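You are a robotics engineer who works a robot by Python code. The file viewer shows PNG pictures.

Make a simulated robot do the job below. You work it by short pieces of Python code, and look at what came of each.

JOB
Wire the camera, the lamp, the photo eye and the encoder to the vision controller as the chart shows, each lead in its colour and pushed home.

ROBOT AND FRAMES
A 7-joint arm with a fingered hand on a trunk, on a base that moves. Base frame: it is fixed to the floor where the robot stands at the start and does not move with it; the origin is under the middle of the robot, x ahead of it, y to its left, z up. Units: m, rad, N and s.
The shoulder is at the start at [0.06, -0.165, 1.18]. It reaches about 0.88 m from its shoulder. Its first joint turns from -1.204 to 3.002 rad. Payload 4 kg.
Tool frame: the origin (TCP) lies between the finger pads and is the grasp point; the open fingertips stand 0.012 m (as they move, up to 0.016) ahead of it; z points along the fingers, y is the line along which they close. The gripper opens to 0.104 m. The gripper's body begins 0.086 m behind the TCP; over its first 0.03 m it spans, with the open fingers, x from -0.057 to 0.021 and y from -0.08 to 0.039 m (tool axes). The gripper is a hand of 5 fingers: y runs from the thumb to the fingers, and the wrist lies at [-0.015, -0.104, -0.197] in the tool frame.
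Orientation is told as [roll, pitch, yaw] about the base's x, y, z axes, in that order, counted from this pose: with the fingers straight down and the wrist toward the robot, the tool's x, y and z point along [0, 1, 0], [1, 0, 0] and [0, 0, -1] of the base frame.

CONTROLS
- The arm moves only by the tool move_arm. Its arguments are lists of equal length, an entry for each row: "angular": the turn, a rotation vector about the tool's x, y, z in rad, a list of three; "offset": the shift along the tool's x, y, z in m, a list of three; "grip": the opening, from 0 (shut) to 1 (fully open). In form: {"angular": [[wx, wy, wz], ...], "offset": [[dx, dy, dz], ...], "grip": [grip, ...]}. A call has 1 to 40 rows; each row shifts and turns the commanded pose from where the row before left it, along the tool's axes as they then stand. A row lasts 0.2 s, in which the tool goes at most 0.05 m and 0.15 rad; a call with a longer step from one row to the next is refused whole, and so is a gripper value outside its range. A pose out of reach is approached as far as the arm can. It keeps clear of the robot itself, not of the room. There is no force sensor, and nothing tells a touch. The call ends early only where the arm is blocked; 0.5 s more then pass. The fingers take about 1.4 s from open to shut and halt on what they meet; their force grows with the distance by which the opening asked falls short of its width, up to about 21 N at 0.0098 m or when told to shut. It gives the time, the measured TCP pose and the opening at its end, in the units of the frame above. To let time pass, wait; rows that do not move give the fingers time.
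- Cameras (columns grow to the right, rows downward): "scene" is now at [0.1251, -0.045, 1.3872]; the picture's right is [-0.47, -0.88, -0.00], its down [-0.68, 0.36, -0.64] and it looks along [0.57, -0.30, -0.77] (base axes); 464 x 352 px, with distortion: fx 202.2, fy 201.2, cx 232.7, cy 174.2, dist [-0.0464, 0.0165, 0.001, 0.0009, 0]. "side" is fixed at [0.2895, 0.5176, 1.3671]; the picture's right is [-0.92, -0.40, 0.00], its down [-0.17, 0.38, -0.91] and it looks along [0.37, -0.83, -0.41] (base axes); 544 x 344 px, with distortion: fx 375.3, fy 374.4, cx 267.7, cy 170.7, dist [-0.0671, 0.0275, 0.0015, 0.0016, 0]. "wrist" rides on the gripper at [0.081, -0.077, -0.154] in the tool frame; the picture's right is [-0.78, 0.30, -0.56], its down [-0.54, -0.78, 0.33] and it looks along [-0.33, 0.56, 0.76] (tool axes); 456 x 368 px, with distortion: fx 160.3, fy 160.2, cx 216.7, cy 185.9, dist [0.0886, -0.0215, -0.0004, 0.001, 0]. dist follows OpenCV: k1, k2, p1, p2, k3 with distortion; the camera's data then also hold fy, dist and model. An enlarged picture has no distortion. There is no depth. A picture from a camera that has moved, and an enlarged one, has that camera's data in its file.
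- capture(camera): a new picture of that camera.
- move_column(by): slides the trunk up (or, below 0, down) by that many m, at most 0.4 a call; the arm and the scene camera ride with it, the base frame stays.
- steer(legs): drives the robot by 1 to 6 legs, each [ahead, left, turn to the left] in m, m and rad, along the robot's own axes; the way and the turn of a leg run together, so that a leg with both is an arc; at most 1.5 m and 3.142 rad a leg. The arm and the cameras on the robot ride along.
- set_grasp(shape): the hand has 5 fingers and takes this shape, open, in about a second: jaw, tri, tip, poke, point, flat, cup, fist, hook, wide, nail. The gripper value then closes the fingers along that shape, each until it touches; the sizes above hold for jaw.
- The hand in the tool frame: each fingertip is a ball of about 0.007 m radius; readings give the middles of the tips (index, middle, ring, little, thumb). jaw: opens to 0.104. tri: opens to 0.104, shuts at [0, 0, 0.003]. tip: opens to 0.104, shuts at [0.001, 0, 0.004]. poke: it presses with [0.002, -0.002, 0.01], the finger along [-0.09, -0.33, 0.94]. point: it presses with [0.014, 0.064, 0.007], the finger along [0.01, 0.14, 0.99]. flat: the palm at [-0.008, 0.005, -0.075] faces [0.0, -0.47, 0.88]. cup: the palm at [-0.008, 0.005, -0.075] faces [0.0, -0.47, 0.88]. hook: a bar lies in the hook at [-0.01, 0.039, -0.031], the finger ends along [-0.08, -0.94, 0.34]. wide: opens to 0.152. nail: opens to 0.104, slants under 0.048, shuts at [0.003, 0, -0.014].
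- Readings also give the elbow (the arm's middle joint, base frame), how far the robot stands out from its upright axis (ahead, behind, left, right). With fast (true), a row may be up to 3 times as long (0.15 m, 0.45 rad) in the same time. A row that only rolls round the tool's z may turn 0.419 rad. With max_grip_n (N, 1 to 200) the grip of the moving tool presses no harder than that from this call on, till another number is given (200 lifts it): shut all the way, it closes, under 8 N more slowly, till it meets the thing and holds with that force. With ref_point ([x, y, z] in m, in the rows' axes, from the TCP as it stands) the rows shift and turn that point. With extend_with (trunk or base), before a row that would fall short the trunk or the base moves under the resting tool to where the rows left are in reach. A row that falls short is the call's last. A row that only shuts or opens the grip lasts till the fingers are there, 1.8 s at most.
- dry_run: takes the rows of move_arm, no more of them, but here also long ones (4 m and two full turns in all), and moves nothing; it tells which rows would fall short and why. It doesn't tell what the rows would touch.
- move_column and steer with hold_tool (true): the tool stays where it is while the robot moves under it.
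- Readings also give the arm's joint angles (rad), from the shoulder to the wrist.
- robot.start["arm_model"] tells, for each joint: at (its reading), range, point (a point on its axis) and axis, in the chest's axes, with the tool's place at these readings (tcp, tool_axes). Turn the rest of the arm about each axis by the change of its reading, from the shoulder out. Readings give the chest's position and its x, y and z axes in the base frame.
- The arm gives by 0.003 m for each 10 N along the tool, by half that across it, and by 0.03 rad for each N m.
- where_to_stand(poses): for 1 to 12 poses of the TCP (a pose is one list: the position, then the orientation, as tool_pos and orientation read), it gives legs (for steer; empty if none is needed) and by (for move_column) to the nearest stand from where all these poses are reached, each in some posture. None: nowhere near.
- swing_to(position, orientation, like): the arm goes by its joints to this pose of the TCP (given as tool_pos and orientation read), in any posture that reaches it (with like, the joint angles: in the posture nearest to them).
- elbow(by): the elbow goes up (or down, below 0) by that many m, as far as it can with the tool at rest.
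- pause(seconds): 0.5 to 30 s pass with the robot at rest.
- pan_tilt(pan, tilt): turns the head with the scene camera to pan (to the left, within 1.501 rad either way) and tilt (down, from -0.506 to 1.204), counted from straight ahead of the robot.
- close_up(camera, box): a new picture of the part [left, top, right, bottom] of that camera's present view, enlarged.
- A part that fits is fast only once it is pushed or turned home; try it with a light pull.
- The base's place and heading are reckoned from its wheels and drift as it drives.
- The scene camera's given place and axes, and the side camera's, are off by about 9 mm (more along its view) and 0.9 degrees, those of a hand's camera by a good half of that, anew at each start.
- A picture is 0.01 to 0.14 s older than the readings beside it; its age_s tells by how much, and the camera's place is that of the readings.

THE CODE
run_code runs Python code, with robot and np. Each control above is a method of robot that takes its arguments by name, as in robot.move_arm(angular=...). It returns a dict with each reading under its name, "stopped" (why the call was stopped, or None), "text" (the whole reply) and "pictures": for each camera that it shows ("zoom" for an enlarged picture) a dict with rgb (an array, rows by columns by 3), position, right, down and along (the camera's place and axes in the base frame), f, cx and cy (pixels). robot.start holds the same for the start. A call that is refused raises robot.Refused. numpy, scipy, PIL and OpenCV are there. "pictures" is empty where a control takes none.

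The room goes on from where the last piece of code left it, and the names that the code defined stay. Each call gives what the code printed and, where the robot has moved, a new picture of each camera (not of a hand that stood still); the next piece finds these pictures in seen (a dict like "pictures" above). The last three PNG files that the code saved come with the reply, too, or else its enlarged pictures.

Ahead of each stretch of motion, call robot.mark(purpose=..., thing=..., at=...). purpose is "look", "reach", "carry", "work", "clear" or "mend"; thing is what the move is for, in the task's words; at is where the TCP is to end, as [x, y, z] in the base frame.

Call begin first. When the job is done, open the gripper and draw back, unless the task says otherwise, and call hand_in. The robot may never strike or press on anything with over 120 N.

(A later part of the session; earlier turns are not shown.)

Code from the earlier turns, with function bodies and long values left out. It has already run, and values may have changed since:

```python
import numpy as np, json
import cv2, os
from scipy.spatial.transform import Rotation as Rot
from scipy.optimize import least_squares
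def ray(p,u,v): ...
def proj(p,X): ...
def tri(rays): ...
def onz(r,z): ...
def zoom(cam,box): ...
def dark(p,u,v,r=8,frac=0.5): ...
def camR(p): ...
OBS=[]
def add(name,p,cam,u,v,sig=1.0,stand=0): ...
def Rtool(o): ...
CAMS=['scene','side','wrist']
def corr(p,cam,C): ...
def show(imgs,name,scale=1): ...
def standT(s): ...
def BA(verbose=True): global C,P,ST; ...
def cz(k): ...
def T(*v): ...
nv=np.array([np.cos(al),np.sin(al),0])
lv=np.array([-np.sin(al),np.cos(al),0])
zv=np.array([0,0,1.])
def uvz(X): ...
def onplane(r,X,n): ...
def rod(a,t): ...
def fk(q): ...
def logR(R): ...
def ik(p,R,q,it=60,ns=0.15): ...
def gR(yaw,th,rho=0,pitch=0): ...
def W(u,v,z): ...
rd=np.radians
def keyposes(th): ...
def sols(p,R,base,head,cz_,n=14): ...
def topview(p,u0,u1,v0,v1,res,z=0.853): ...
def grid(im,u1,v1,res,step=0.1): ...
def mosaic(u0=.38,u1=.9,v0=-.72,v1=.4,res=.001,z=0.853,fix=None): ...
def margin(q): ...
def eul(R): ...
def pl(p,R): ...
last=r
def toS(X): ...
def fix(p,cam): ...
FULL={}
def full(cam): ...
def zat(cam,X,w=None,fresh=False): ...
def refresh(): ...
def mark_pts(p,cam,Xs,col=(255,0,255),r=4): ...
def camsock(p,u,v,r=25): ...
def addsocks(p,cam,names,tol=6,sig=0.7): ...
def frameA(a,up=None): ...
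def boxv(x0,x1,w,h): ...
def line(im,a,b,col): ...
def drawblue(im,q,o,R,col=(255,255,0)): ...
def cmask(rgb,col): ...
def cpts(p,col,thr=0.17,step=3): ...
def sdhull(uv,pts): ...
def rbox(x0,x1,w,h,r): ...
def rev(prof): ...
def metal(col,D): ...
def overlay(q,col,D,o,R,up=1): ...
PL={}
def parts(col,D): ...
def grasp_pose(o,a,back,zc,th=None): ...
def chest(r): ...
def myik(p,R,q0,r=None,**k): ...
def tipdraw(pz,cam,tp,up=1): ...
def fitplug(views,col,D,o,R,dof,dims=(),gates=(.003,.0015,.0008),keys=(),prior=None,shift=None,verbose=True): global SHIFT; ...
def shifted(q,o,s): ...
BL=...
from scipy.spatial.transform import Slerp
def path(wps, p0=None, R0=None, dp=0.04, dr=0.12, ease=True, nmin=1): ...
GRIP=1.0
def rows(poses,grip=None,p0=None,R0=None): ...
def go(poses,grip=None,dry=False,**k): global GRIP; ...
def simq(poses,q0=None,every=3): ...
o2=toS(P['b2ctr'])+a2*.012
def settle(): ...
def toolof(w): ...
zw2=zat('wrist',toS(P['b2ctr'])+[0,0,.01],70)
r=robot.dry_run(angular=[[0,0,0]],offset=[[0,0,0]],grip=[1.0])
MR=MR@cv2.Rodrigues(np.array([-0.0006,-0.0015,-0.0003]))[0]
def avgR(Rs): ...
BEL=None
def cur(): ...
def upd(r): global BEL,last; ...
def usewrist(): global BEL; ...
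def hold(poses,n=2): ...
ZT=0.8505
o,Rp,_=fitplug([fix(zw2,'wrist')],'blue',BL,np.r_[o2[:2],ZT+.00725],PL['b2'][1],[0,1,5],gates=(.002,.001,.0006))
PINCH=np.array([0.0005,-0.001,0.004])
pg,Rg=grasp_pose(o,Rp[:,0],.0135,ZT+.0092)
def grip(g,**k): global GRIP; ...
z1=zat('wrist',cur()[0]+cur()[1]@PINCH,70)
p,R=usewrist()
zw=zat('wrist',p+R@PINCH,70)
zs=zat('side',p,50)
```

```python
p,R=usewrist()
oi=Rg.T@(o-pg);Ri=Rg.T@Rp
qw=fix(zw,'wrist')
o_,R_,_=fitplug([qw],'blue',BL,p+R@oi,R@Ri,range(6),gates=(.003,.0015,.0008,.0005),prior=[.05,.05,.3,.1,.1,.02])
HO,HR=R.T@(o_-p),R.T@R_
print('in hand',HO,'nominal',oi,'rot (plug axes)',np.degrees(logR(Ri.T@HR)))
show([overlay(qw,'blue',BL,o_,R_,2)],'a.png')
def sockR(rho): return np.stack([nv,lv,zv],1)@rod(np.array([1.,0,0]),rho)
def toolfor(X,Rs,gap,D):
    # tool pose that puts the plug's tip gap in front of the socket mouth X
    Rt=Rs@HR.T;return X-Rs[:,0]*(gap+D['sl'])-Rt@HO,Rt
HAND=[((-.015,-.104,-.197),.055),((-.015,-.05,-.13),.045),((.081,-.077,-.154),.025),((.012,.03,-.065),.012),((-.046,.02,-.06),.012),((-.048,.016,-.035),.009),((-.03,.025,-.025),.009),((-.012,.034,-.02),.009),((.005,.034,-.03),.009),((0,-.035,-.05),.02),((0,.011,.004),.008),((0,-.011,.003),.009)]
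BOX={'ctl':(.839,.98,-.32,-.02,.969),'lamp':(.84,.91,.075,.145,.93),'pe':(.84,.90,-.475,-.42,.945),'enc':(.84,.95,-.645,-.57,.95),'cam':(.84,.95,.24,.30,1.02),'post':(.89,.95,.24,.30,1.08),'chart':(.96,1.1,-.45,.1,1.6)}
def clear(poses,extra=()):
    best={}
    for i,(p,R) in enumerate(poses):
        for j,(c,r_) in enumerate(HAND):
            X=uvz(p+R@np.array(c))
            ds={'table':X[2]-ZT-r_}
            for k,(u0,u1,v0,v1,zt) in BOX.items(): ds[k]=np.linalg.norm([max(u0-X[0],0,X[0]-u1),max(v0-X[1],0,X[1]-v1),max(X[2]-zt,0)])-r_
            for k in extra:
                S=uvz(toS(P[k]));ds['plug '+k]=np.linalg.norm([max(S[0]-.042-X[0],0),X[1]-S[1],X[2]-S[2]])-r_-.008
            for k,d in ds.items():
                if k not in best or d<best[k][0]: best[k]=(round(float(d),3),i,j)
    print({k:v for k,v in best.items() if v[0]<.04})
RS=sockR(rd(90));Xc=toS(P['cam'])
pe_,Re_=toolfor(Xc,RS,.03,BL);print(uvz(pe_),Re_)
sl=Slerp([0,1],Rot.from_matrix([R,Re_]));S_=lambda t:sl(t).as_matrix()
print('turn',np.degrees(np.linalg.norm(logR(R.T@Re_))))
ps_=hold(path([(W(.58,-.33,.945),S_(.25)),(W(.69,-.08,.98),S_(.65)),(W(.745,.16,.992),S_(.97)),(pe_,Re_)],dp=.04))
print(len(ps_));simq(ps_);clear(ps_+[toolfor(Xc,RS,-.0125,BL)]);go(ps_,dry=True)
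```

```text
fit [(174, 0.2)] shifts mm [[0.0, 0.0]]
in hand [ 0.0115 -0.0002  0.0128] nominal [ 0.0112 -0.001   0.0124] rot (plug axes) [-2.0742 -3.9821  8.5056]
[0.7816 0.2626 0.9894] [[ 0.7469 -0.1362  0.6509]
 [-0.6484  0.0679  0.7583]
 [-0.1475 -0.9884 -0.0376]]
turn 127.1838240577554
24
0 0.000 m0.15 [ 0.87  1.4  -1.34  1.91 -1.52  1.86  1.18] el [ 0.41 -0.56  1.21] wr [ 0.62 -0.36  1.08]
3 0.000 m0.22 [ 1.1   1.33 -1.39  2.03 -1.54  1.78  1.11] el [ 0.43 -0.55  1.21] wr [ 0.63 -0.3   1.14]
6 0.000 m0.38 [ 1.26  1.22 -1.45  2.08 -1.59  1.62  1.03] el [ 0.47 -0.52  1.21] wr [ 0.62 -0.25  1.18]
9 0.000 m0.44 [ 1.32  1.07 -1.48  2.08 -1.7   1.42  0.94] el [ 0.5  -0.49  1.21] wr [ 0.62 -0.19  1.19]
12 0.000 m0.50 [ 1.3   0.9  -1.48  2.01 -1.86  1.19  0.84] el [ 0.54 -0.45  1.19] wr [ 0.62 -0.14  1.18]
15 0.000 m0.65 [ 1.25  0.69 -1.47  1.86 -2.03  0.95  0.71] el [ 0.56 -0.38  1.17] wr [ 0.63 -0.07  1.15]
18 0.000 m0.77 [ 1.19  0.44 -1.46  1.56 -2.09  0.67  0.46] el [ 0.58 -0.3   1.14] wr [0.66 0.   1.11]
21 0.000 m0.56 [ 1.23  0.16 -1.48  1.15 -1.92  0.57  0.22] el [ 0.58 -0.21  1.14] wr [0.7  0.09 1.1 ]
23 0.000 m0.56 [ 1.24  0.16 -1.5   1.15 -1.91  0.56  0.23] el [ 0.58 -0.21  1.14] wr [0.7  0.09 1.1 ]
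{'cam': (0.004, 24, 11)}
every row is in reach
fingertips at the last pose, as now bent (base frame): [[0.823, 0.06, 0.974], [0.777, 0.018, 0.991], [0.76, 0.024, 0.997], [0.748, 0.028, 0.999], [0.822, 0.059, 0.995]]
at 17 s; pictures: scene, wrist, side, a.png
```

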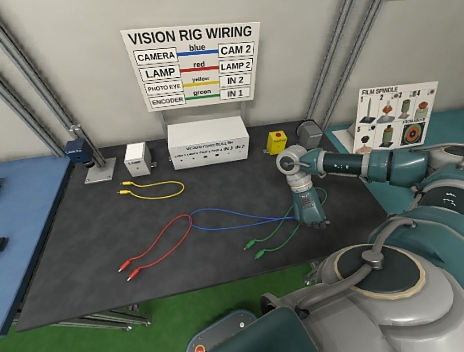

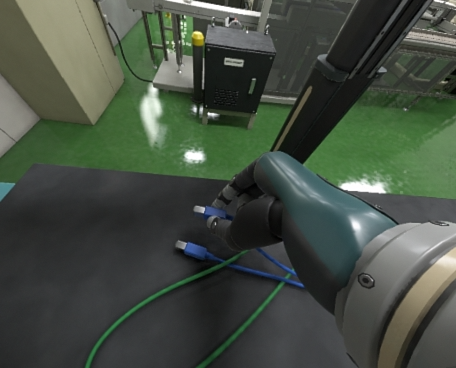

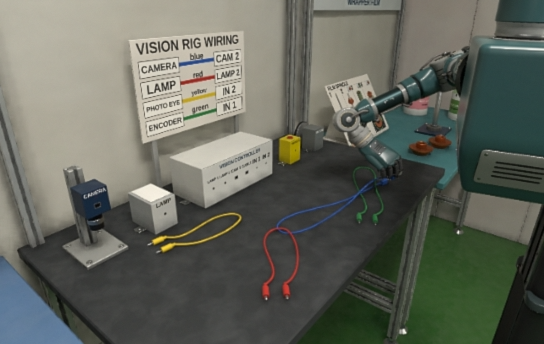

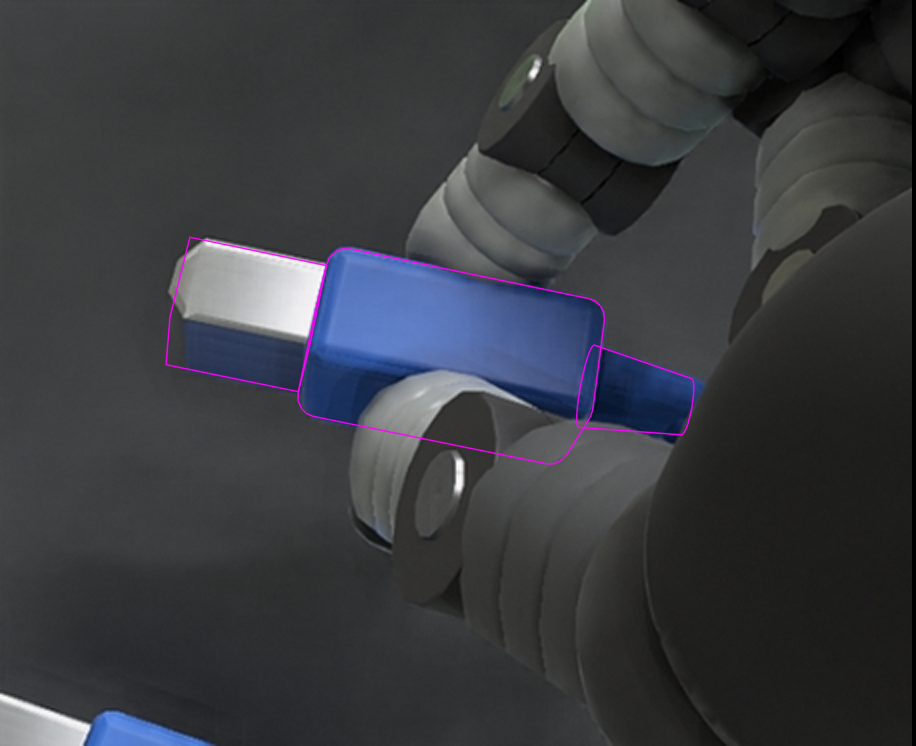

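```python
go(ps_);print(last['fingertips'])
def views3(X,ws=(40,36,70)):
    refresh();raw=[(zat(c,X,w),c) for c,w in zip(CAMS,ws)];return raw,[fix(*a) for a in raw]
p,R=cur()
RAW,V=views3(p+R@HO+nv*.018,(50,60,90))
show([overlay(q,'blue',BL,p+R@HO,R@HR) for q in V],'a.png',1.3)
```

```text
t=22.3 stopped: None tcp(uvz) [0.7785 0.2653 0.9847] gap 0.0087 q [1.082, 0.122, -1.232, 1.157, -2.072, 0.707, 0.12] chest z 1.2533
   err mm [-2.3  3.4 -4.7] rad [-0.0006  0.0012  0.0069]
[[0.0019, 0.0102, 0.0045], [-0.0079, -0.0016, -0.0582], [-0.0253, -0.005, -0.0655], [-0.0366, -0.0061, -0.07], [-0.0001, -0.0096, 0.0015]]
at 22 s; pictures: scene, wrist, side, a.png
```

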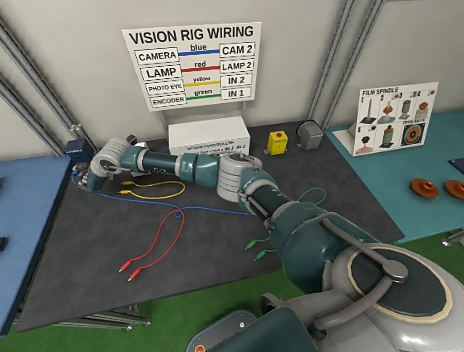

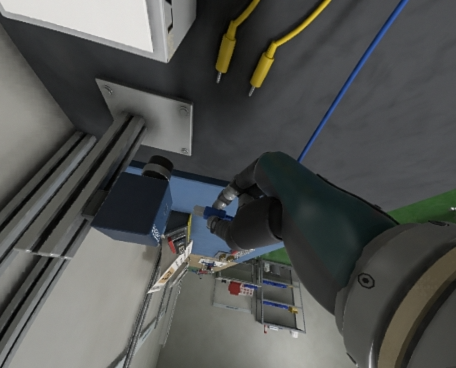

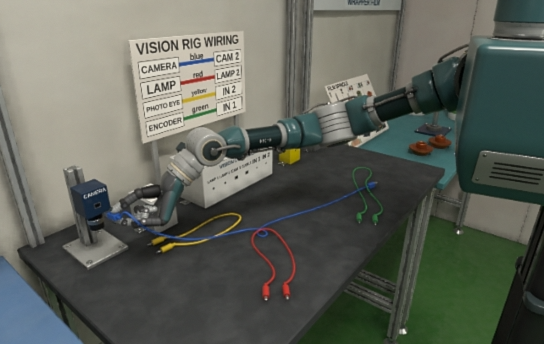

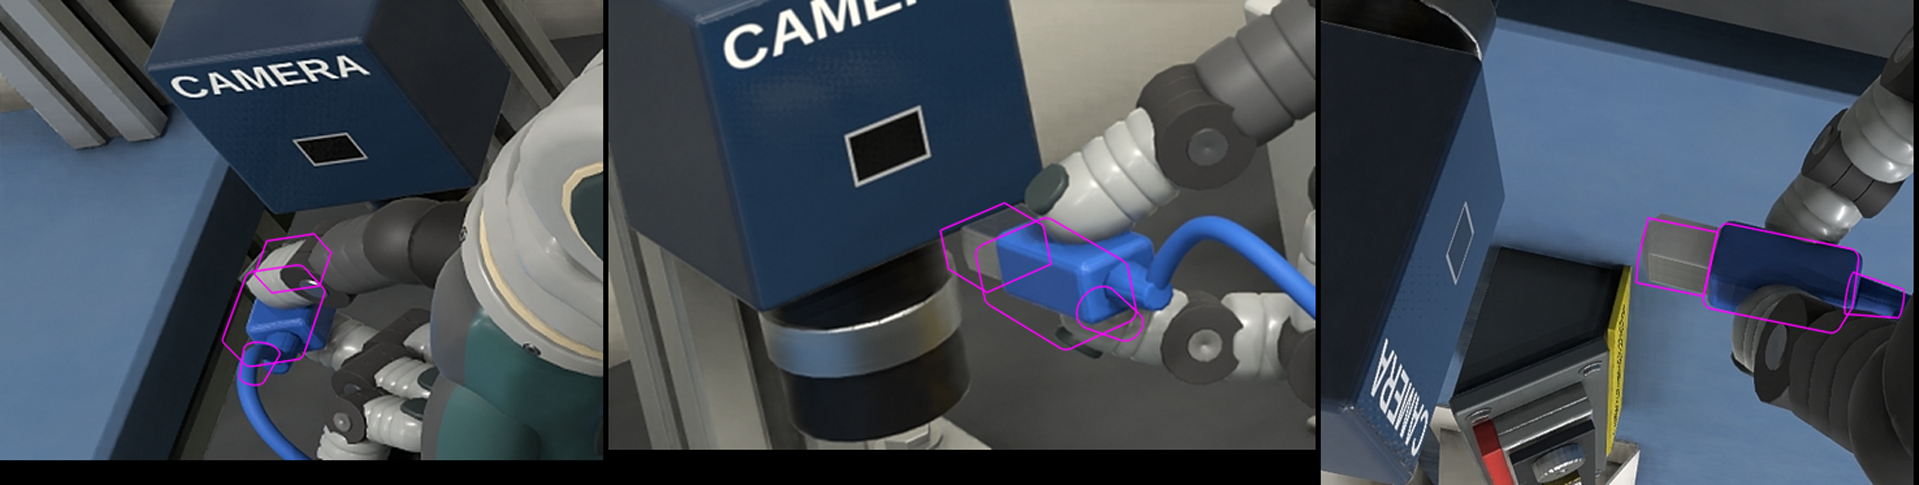

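```python
def cmask(rgb,col):
    r,g,b=[rgb[...,i].astype(float) for i in range(3)];s=r+g+b+30
    return {'blue':(b-r)/s,'blue2':(b-g)/s*.17/.225,'red':(r-g)/s,'green':(g-r)/s*1.3,'yellow':((r+g)/2-b)/s}[MASK.get(col,col)]
MASK={'blue':'blue2'}
X=W(.63,-.03,.86)
show([zat('scene',X,60)['rgb'],zat('side',X,70)['rgb']],'b.png',1.5)
ims=[]
for q in V:
    im=q['rgb'].copy()
    for u,v in cpts(q,'blue'): im[int(round(v)),int(round(u))]=(255,255,0)
    ims.append(im)
show(ims,'a.png',1.3)
```

```text
at 22 s; pictures: b.png, a.png
```

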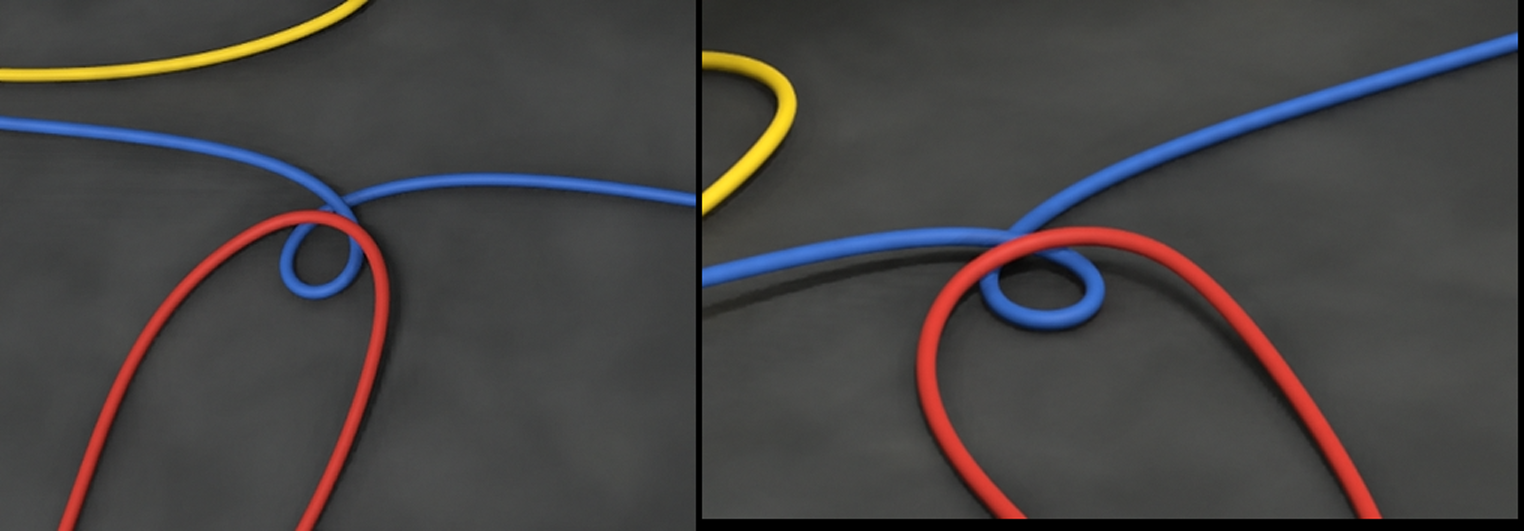

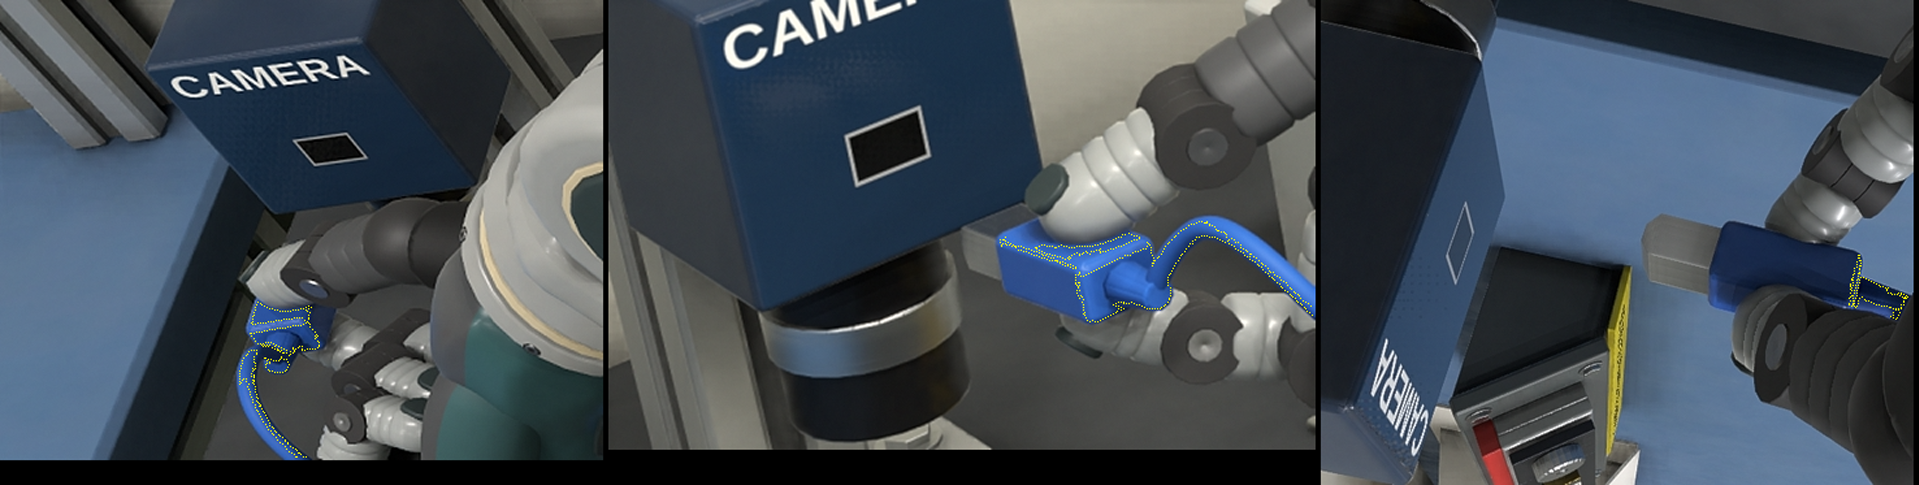

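```python
def crop(q,x,y,w,h,up):
    q=dict(q);q['rgb']=cv2.resize(q['rgb'][y:y+h,x:x+w],None,fx=up,fy=up,interpolation=cv2.INTER_CUBIC)
    q['f']*=up;q['cx']=(q['cx']-x+.5)*up-.5;q['cy']=(q['cy']-y+.5)*up-.5;return q
def gam(im,g=.65): return (255*(im/255.)**g).astype(np.uint8)
for q,pts in zip(V,[[(215,255),(240,250),(60,200),(250,160)],[(330,200),(375,190),(250,150),(330,250),(290,195)],[(350,200),(310,215),(330,120),(440,230)]]):
    print([q['rgb'][v,u].tolist() for u,v in pts])
VV=[crop(V[0],150,80,160,230,3),crop(V[1],160,60,290,230,3),crop(V[2],80,120,376,180,3)]
show([gam(VV[0]['rgb']),gam(VV[1]['rgb'])],'a.png');show([gam(VV[2]['rgb'])],'b.png')
```

```text
[[28, 64, 131], [23, 39, 71], [93, 118, 147], [56, 58, 60]]
[[49, 85, 155], [48, 93, 174], [29, 47, 68], [65, 67, 65], [103, 105, 101]]
[[22, 38, 71], [27, 42, 77], [96, 122, 156], [11, 25, 54]]
at 22 s; pictures: a.png, b.png
```

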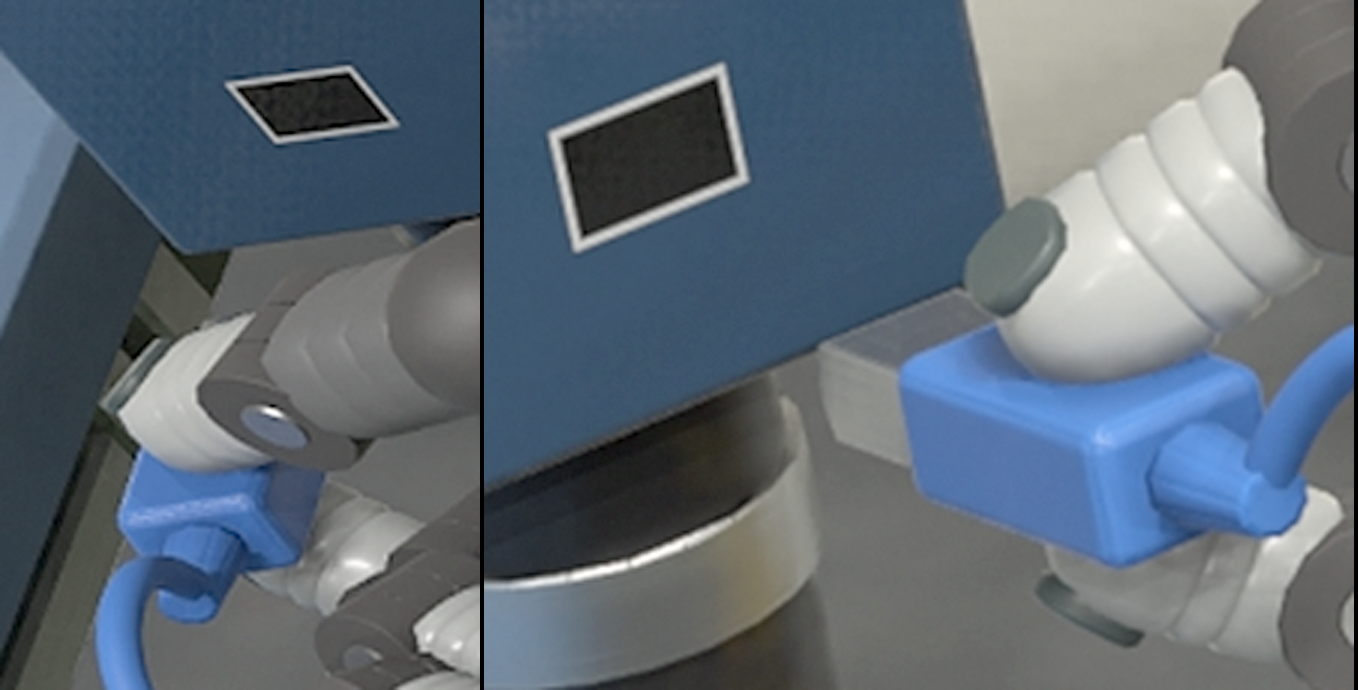

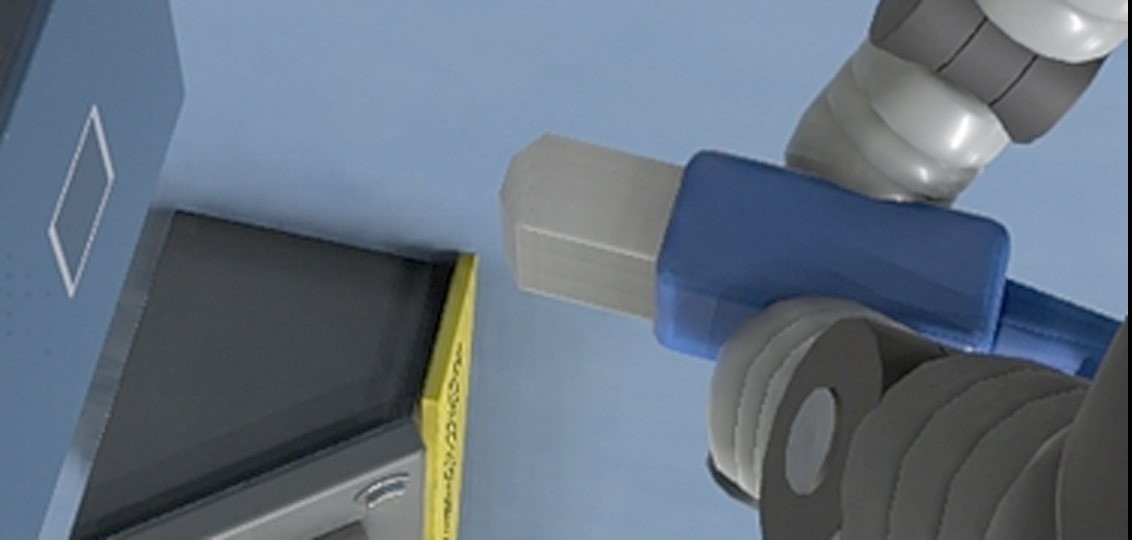

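```python
def metal(col,D):
    if col=='blue': return [np.vstack([boxv(0,D['sl']-.002,D['sw'],D['sh']),boxv(D['sl']-1e-5,D['sl'],D['sw']-.004,D['sh']-.004)])]
    return [rev([(0,D['pr']),(D['sl']-D['pr']*.8,D['pr']),(D['sl'],D['pr']*.4)])]
def fitman(views,pts,col,D,o,R,prior,dims=(),keys=(),gates=(1,),shift=0,fs=.25):
    # prior: sigma of [dx,dy,dz (mm), rx,ry,rz (deg)] in the plug frame; 0 = fixed
    prior=np.array(prior,float);dof=np.nonzero(prior)[0];n1=len(dof);n2=n1+len(dims)
    shv=np.broadcast_to(shift,len(views)).astype(float)
    sg=np.r_[prior[dof],np.full(len(dims),2.),np.repeat(np.maximum(shv,1e-3),2)];x=np.zeros(len(sg))
    pts=[np.array(c,float).reshape(-1,2) for c in pts]
    def get(x):
        d=np.zeros(6);d[dof]=x[:n1];D2=dict(D)
        for k,dv in zip(dims,x[n1:n2]): D2[k]=round(float(D[k]+dv*1e-3),7)
        return o+R@d[:3]*1e-3,R@cv2.Rodrigues(np.radians(d[3:]))[0],D2
    def res(x,pp):
        o2,R2,D2=get(x);ps=parts(col,D2)+metal(col,D2);out=[]
        for i,(q,c) in enumerate(zip(views,pp)):
            sc=((o2-q['position'])@q['along'])/q['f']*1e3
            out.append(np.min([sdhull(proj(q,o2+V@R2.T)+x[n2+2*i:n2+2*i+2]/sc,c)[0] for V in ps],0)*sc if len(c) else np.zeros(0))
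        return out
    for g in gates:
        pp=[c[np.abs(e)<g*1e3] for c,e in zip(pts,res(x,pts))]
        def f(x):
            r=[np.sign(e)*np.sqrt(2*(np.sqrt(1+(e/fs)**2)-1))*np.sqrt(25/max(len(e),25)) for e in res(x,pp)];o2,R2,D2=get(x)
            for i,X,u,v,s in keys:
                q=views[i];sc=((o2-q['position'])@q['along'])/q['f']*1e3;X=X(D2) if callable(X) else X
                r.append(((proj(q,o2+R2@np.array(X))[0]-[u,v])*sc+x[n2+2*i:n2+2*i+2])/s)
            return np.concatenate(r+[x/sg])
        def jac(x):
            f0=f(x);return np.stack([(f(x+.02*e)-f0)/.02 for e in np.eye(len(x))],1)
        sol=least_squares(f,x,jac,max_nfev=30);x=sol.x
    global SHIFT;SHIFT=[x[n2+2*i:n2+2*i+2]*1e-3 for i in range(len(views))]
    sd=np.sqrt(np.diag(np.linalg.inv(sol.jac.T@sol.jac)))
    print('fit',[(len(e),round(float(np.sqrt((e**2).mean())),2) if len(e) else 0) for e in res(x,pp)],'sd',sd[:n2].round(2),'shift',np.round(np.array(SHIFT)*1e3,1).tolist() if shv.any() else '')
    return get(x)
def pin(q,X,uv):
    q=dict(q);d=np.array(uv)-proj(q,X)[0];q['cx']+=d[0];q['cy']+=d[1];return q
def report(o,R,X,Rs,D):
    tip=o+R[:,0]*D['sl'];F=np.stack([nv,lv,zv],1)
    print('tip rel. socket (along,left,up) mm',((tip-X)@F*1e3).round(2),'axis yaw/pitch deg',np.degrees([R[:,0]@lv,R[:,0]@zv]).round(1),'rot err',np.degrees(logR(R@Rs.T)@F).round(1))
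suv=[(313.3,104.3),(165.3,156.8),(82.6,204.2)]
Xs,e=tri([ray(q,*uv) for q,uv in zip(VV,suv)]);print('socket',uvz(Xs),uvz(Xc),e)
for (pz,c),q,uv,cr in zip(RAW,VV,suv,[(150,80),(160,60),(80,120)]): add('cam',pz,c,(uv[0]+.5)/3-.5+cr[0],(uv[1]+.5)/3-.5+cr[1],1.0,1);OBS[-1]['sig']=.004 if c=='wrist' else .0005
VP=[pin(q,Xs,uv) for q,uv in zip(VV,suv)]
m0=[(135,468),(128,490),(119,520),(130,540),(145,557),(322,480),(314,520),(305,555),(290,567),(265,570),(160,600),(175,619),(200,620),(222,595),(236,568)]
m1=np.array([(905,420),(912,475),(925,495),(980,518),(1040,542),(1110,565),(1135,561),(1170,546),(990,325),(1215,355),(1245,368),(1260,385),(1200,530),(1250,538),(1285,528),(1304,500),(870,452),(905,464),(870,322),(930,297),(826,400)])-[484,0]
m1=np.delete(m1,[0,8],0)
m2=[(712,150),(750,158),(800,171),(985,218),(1007,240),(1005,275),(690,160),(655,335),(670,350),(705,358),(1020,283),(1100,313),(1010,362),(1075,378),(552,133),(620,150),(680,165),(520,288),(590,305),(650,318),(515,160),(501,195),(505,250)]
p,R=cur()
o_,R_,D_=fitman(VP,[m0,m1,m2],'blue',BL,p+R@HO,R@HR,[9,9,9,15,15,15],dims=('L','w','h','sl','sw','sh','bl'))
print(D_);report(o_,R_,Xs,RS,D_);print('in hand',R.T@(o_-p),HO,np.degrees(logR(HR.T@R.T@R_)))
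ims=[overlay(dict(q,rgb=gam(q['rgb'])),'blue',D_,o_,R_) for q in VP];show(ims[:2],'a.png');show(ims[2:],'b.png')
```

```text
socket [0.8379 0.2693 0.9889] [0.84   0.2691 0.9874] [0.0011880234868567475, 0.0007776326385719358, 0.0009095512477389403]
fit [(15, 0.3), (19, 0.13), (23, 0.37)] sd [0.19 0.09 0.15 1.12 0.39 0.29 0.27 0.2  0.22 0.26 0.3  0.65 0.27] shift 
{'L': 0.0255661, 'w': 0.0114422, 'h': 0.0149466, 'sl': 0.0128855, 'sw': 0.0075396, 'sh': 0.0121856, 'bl': 0.0101279}
tip rel. socket (along,left,up) mm [-30.75  -0.54  -6.56] axis yaw/pitch deg [ 4.2 -4.2] rot err [3.1 4.4 4.1]
in hand [ 0.0133 -0.0008  0.0091] [ 0.0115 -0.0002  0.0128] [ 3.1512  3.7251 -4.2986]
at 22 s; pictures: a.png, b.png
```

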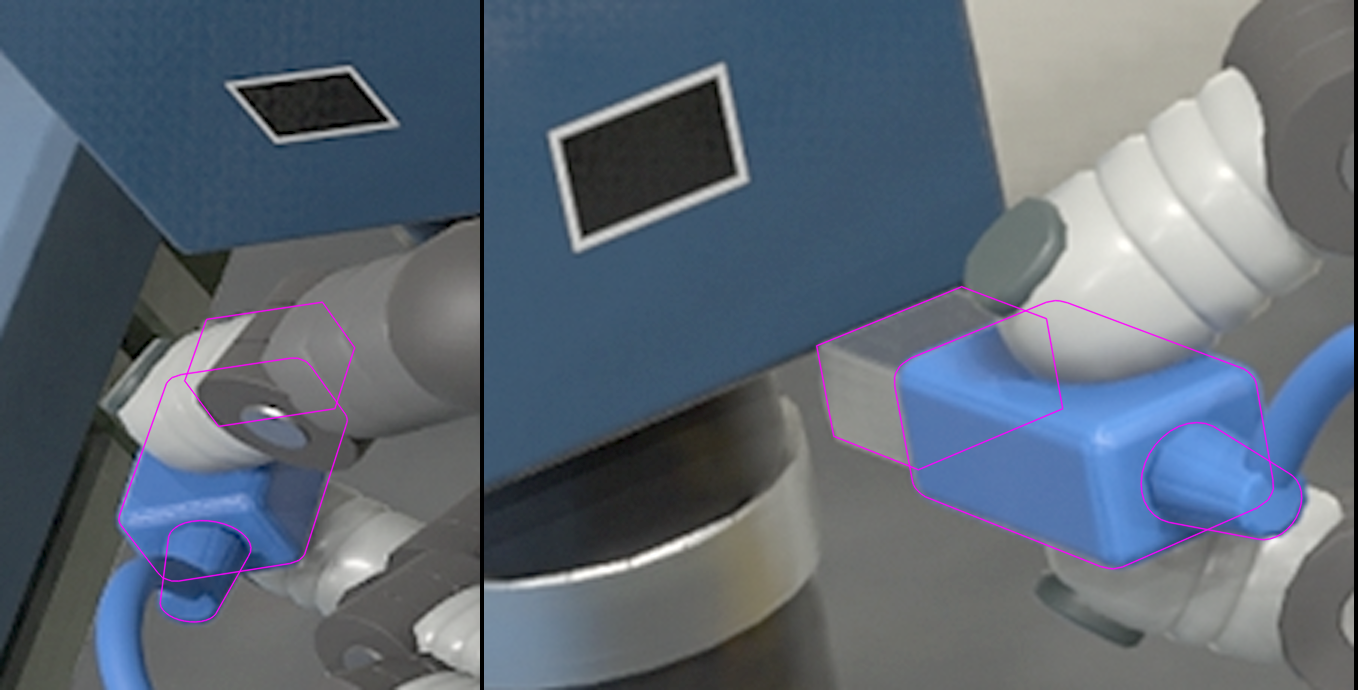

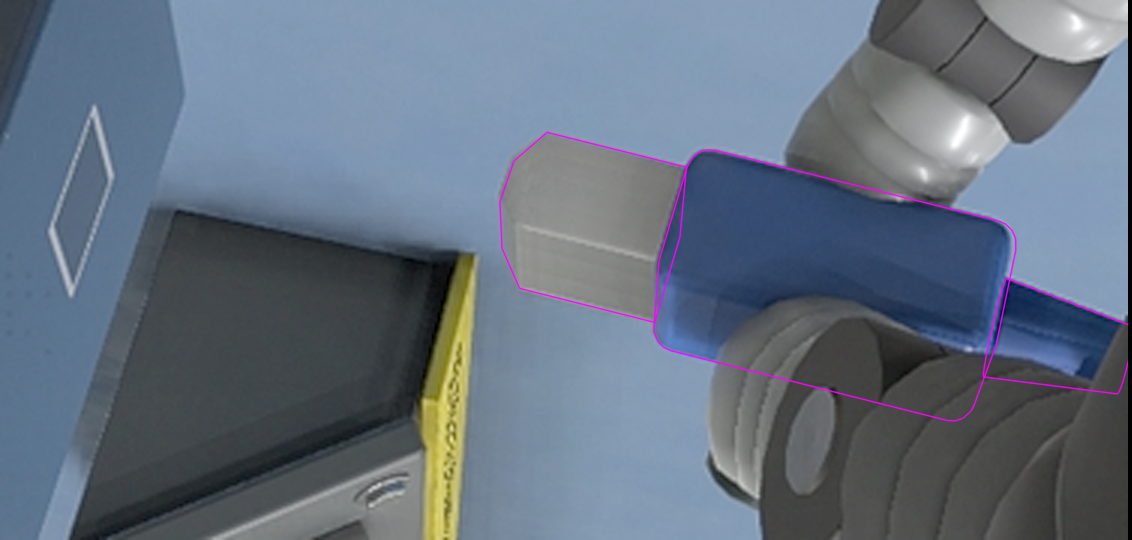

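```python
BL.update(L=.0256,w=.0116,h=.0148,sl=.0129,sw=.0076,sh=.0121,bl=.010)
p,R=cur();HO,HR=R.T@(o_-p),R.T@R_
go(hold(path([toolfor(Xs,RS,.016,BL),toolfor(Xs,RS,.005,BL)],dp=.012,dr=.06)))
def cropat(q,X,size,px=660):
    # square crop of `size` m around the point X
    u,v=proj(q,X)[0];h=int(size*q['f']/((X-q['position'])@q['along']));H,Wd=q['rgb'].shape[:2]
    M=np.array([[px/h,0,px/2-u*px/h],[0,px/h,px/2-v*px/h]]);q2=dict(q)
    q2['rgb']=cv2.warpAffine(q['rgb'],M,(px,px),flags=cv2.INTER_CUBIC);q2['f']=q['f']*px/h;q2['cx']=q['cx']*px/h+M[0,2];q2['cy']=q['cy']*px/h+M[1,2]
    return q2
def look(X,size=.07,cams=CAMS,px=600):
    refresh();out=[]
    for c in cams:
        f=fix(FULL[c],c);H,Wd=f['rgb'].shape[:2];d=(X-f['position'])@f['along']
        w=max(size*f['f']/d*Wd/H*1.08,Wd/12)
        q=cropat(fix(zat(c,X,min(w,Wd*.9)),c),X,size,px);q['cam']=c;out.append(q)
    return out
def gq(q): return dict(q,rgb=gam(q['rgb']))
VV=look(Xs-nv*.018)
p,R=cur()
show([gam(q['rgb']) for q in VV],'a.png');show([overlay(gq(q),'blue',BL,p+R@HO,R@HR) for q in VV],'b.png');print([proj(q,Xs)[0] for q in VV])
```

```text
t=23.6 stopped: None tcp(uvz) [0.8056 0.2673 0.9909] gap 0.0087 q [1.122, 0.077, -1.253, 1.091, -2.213, 0.724, 0.225] chest z 1.2533
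   err mm [ 1.4 -1.1  1.7] rad [-0.001   0.0032 -0.0064]
[array([340.114 , 190.8471]), array([219.5975, 251.9931]), array([151.1158, 263.2032])]
at 24 s; pictures: scene, wrist, side, a.png, b.png
```

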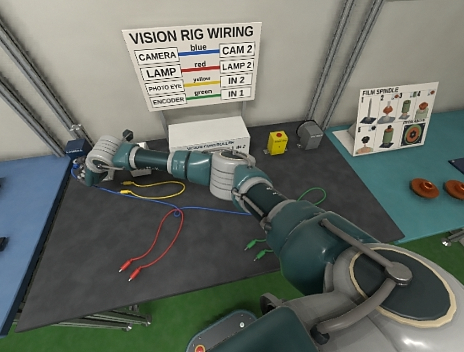

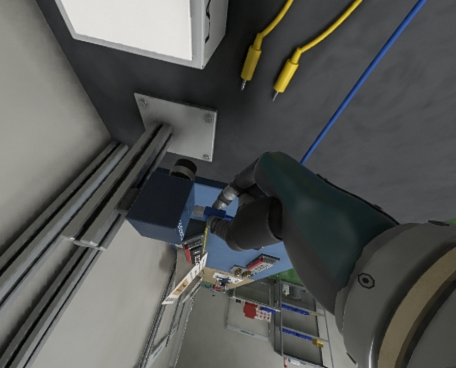

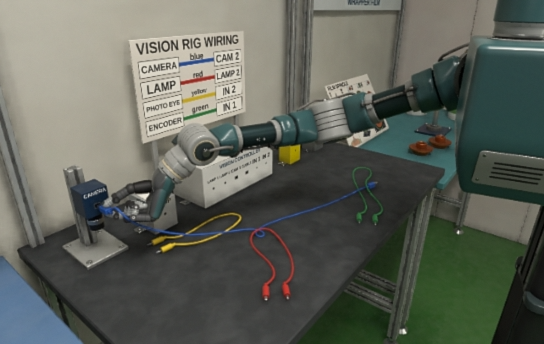

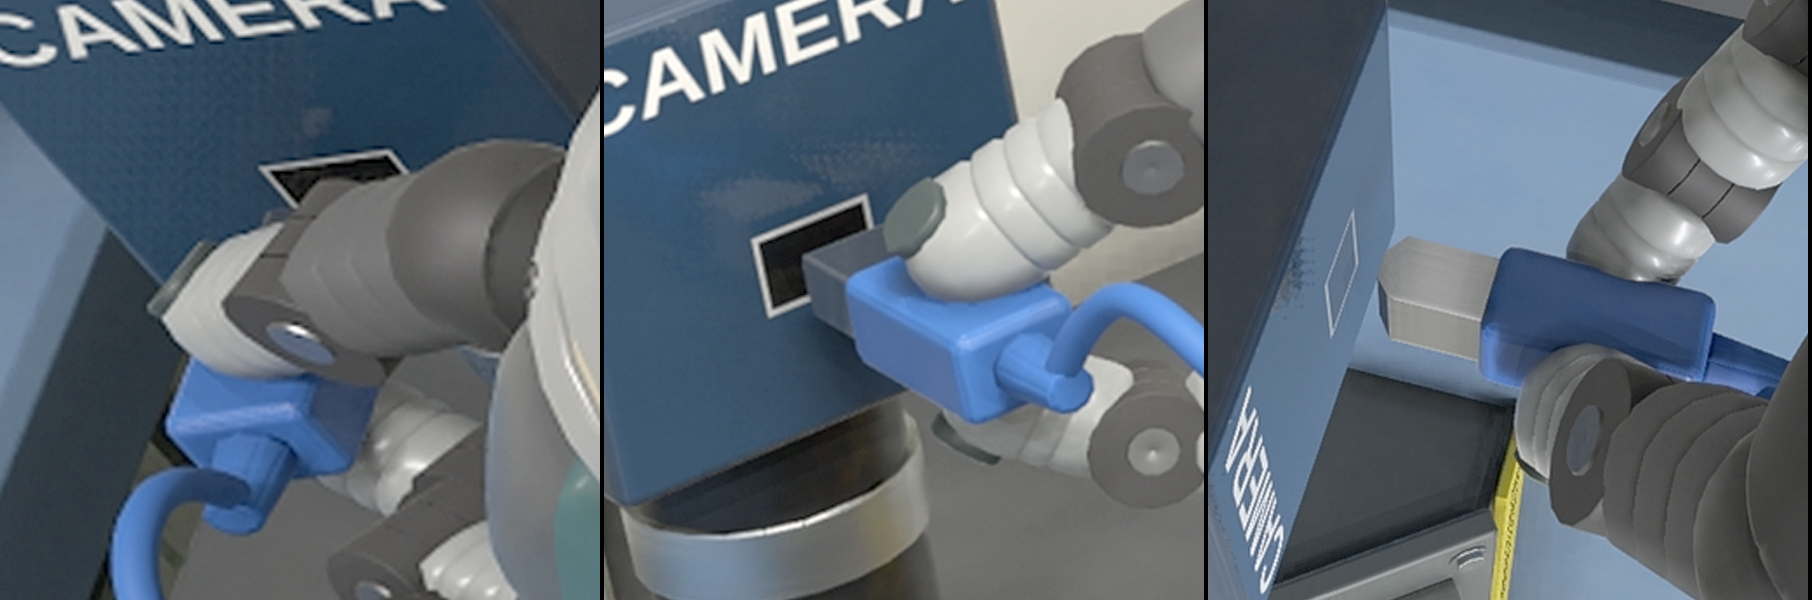

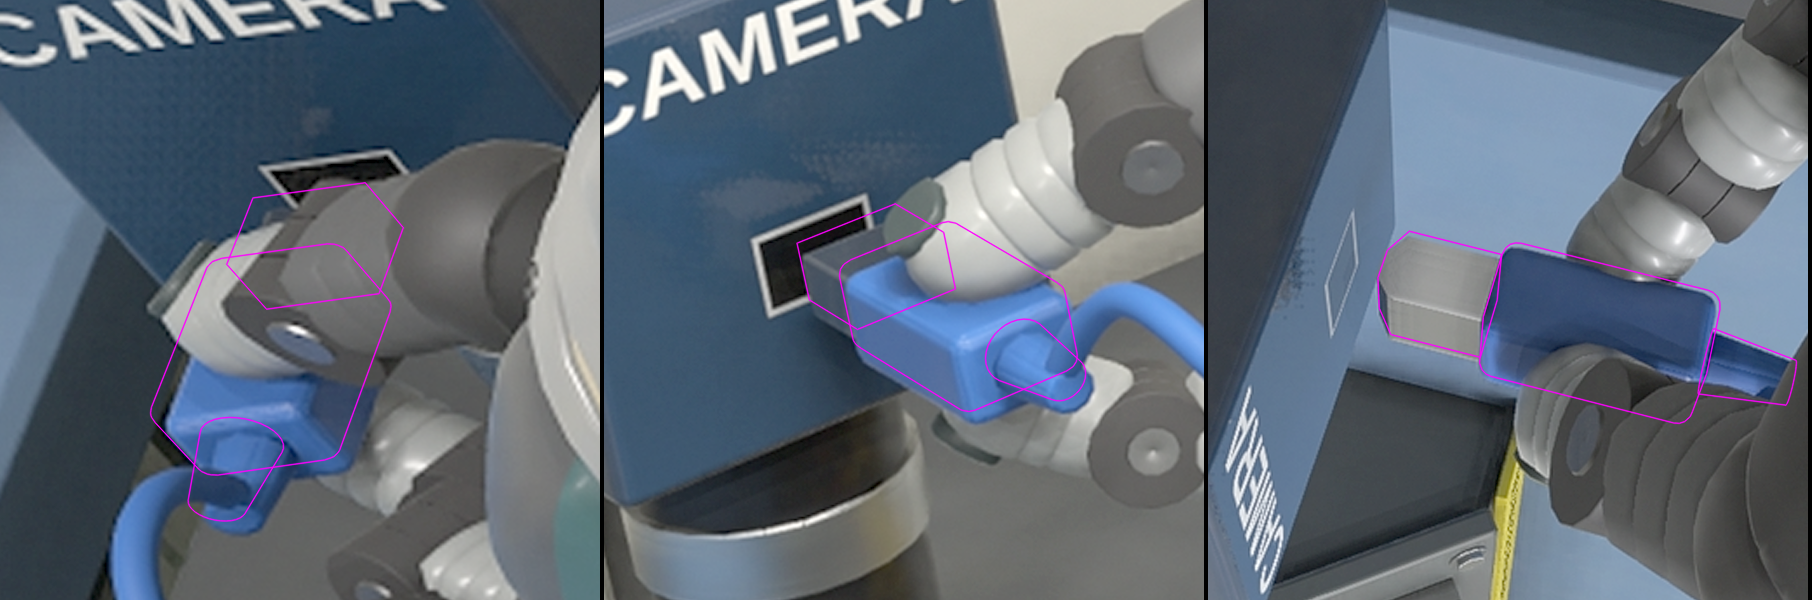

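```python
def align(VV,suv,ms,col,D,X,Rs,prior=(3,3,3,4,4,4),keys=(),dims=(),shift=0):
    # montage coordinates (604 px per view); views are pinned to the socket they show
    global HO,HR,VP
    VP=[pin(q,X,np.array(uv)-[604*i,0]) if uv is not None else q for i,(q,uv) in enumerate(zip(VV,suv))]
    pts=[np.array(m,float).reshape(-1,2)-[604*i,0] for i,m in enumerate(ms)]
    p,R=cur();ks=[(i,Xp,u-604*i,v,s) for i,Xp,u,v,s in keys]
    o_,R_,D_=fitman(VP,pts,col,D,p+R@HO,R@HR,prior,dims=dims,keys=ks,shift=shift)
    report(o_,R_,X,Rs,D_);print('in hand',R.T@(o_-p),'was',HO,'turned',np.degrees(logR(HR.T@R.T@R_)).round(1),D_ if dims else '')
    HO,HR=R.T@(o_-p),R.T@R_
    show([overlay(gq(shifted(q,o_,s)),col,D_,o_,R_) for q,s in zip(VP,SHIFT)],'fit.png');return o_,R_,D_
m0=[(188,365),(178,392),(168,425),(185,450),(200,467),(375,400),(362,435),(350,465),(335,474),(305,477),(205,515),(220,532),(245,532),(265,512),(285,478)]
m1=[(803,258),(810,317),(830,327),(850,337),(835,243),(875,228),(860,357),(900,382),(940,406),(975,422),(1000,416),(1050,283),(1067,298),(1040,407),(1070,411),(1092,390)]
m2=[(1410,236),(1450,245),(1495,255),(1387,253),(1379,275),(1381,310),(1391,338),(1435,348),(1478,358),(1515,248),(1560,257),(1700,292),(1714,305),(1712,328),(1481,368),(1492,381),(1515,386),(1725,336),(1780,355),(1715,383),(1760,394)]
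align(VV,[(352.2,190.5),(819,256),(1342,272)],[m0,m1,m2],'blue',BL,Xs,RS);
```

```text
fit [(15, 0.26), (16, 0.19), (21, 0.57)] sd [0.09 0.07 0.1  0.97 0.29 0.22] shift 
tip rel. socket (along,left,up) mm [-4.89 -0.78  0.54] axis yaw/pitch deg [ 0.4 -0.6] rot err [-0.6  0.6  0.4]
in hand [0.0121 0.0003 0.0084] was [ 0.0133 -0.0008  0.0091] turned [-0.5  0.7 -0.4]
at 24 s; pictures: fit.png
```

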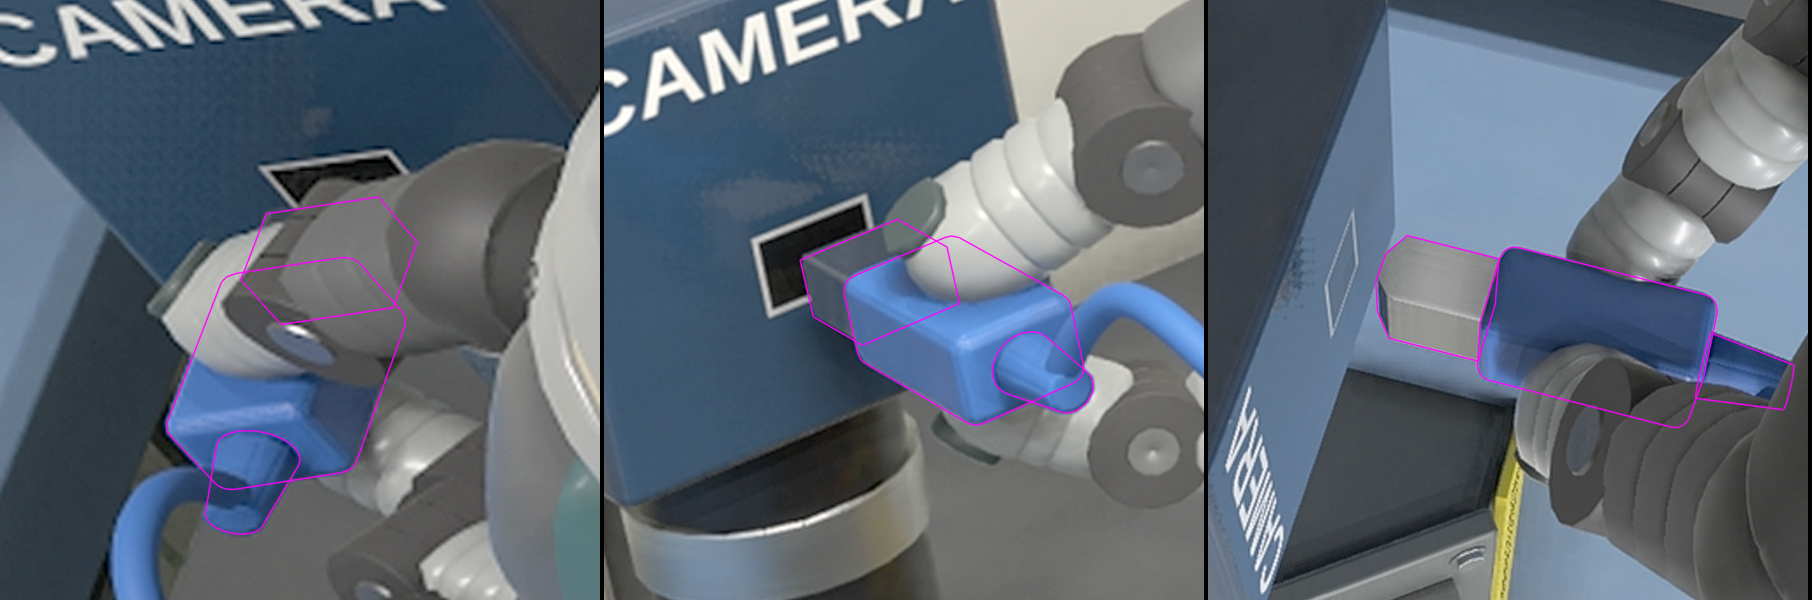

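```python
robot.mark(purpose='work',thing='blue lead plug into the camera',at=[float(x) for x in toolfor(Xs,RS,-.014,BL)[0]])
def pushrows(X,Rs,D,gaps): return [toolfor(X,Rs,g,D) for g in gaps]
go(hold(pushrows(Xs,RS,BL,[.003,.001,-.001,-.004,-.007,-.010,-.0125,-.0139])))
VV=look(Xs-nv*.012)
p,R=cur()
show([gam(q['rgb']) for q in VV],'a.png');show([overlay(gq(q),'blue',BL,Xs,RS) for q in VV],'b.png')
```

```text
t=25.7 stopped: None tcp(uvz) [0.8191 0.2685 0.9884] gap 0.0088 q [1.127, 0.052, -1.243, 1.002, -2.149, 0.677, 0.133] chest z 1.2543
   err mm [-5.   1.7 -1.7] rad [0.0052 0.002  0.0096]
at 26 s; pictures: scene, wrist, side, a.png, b.png
```

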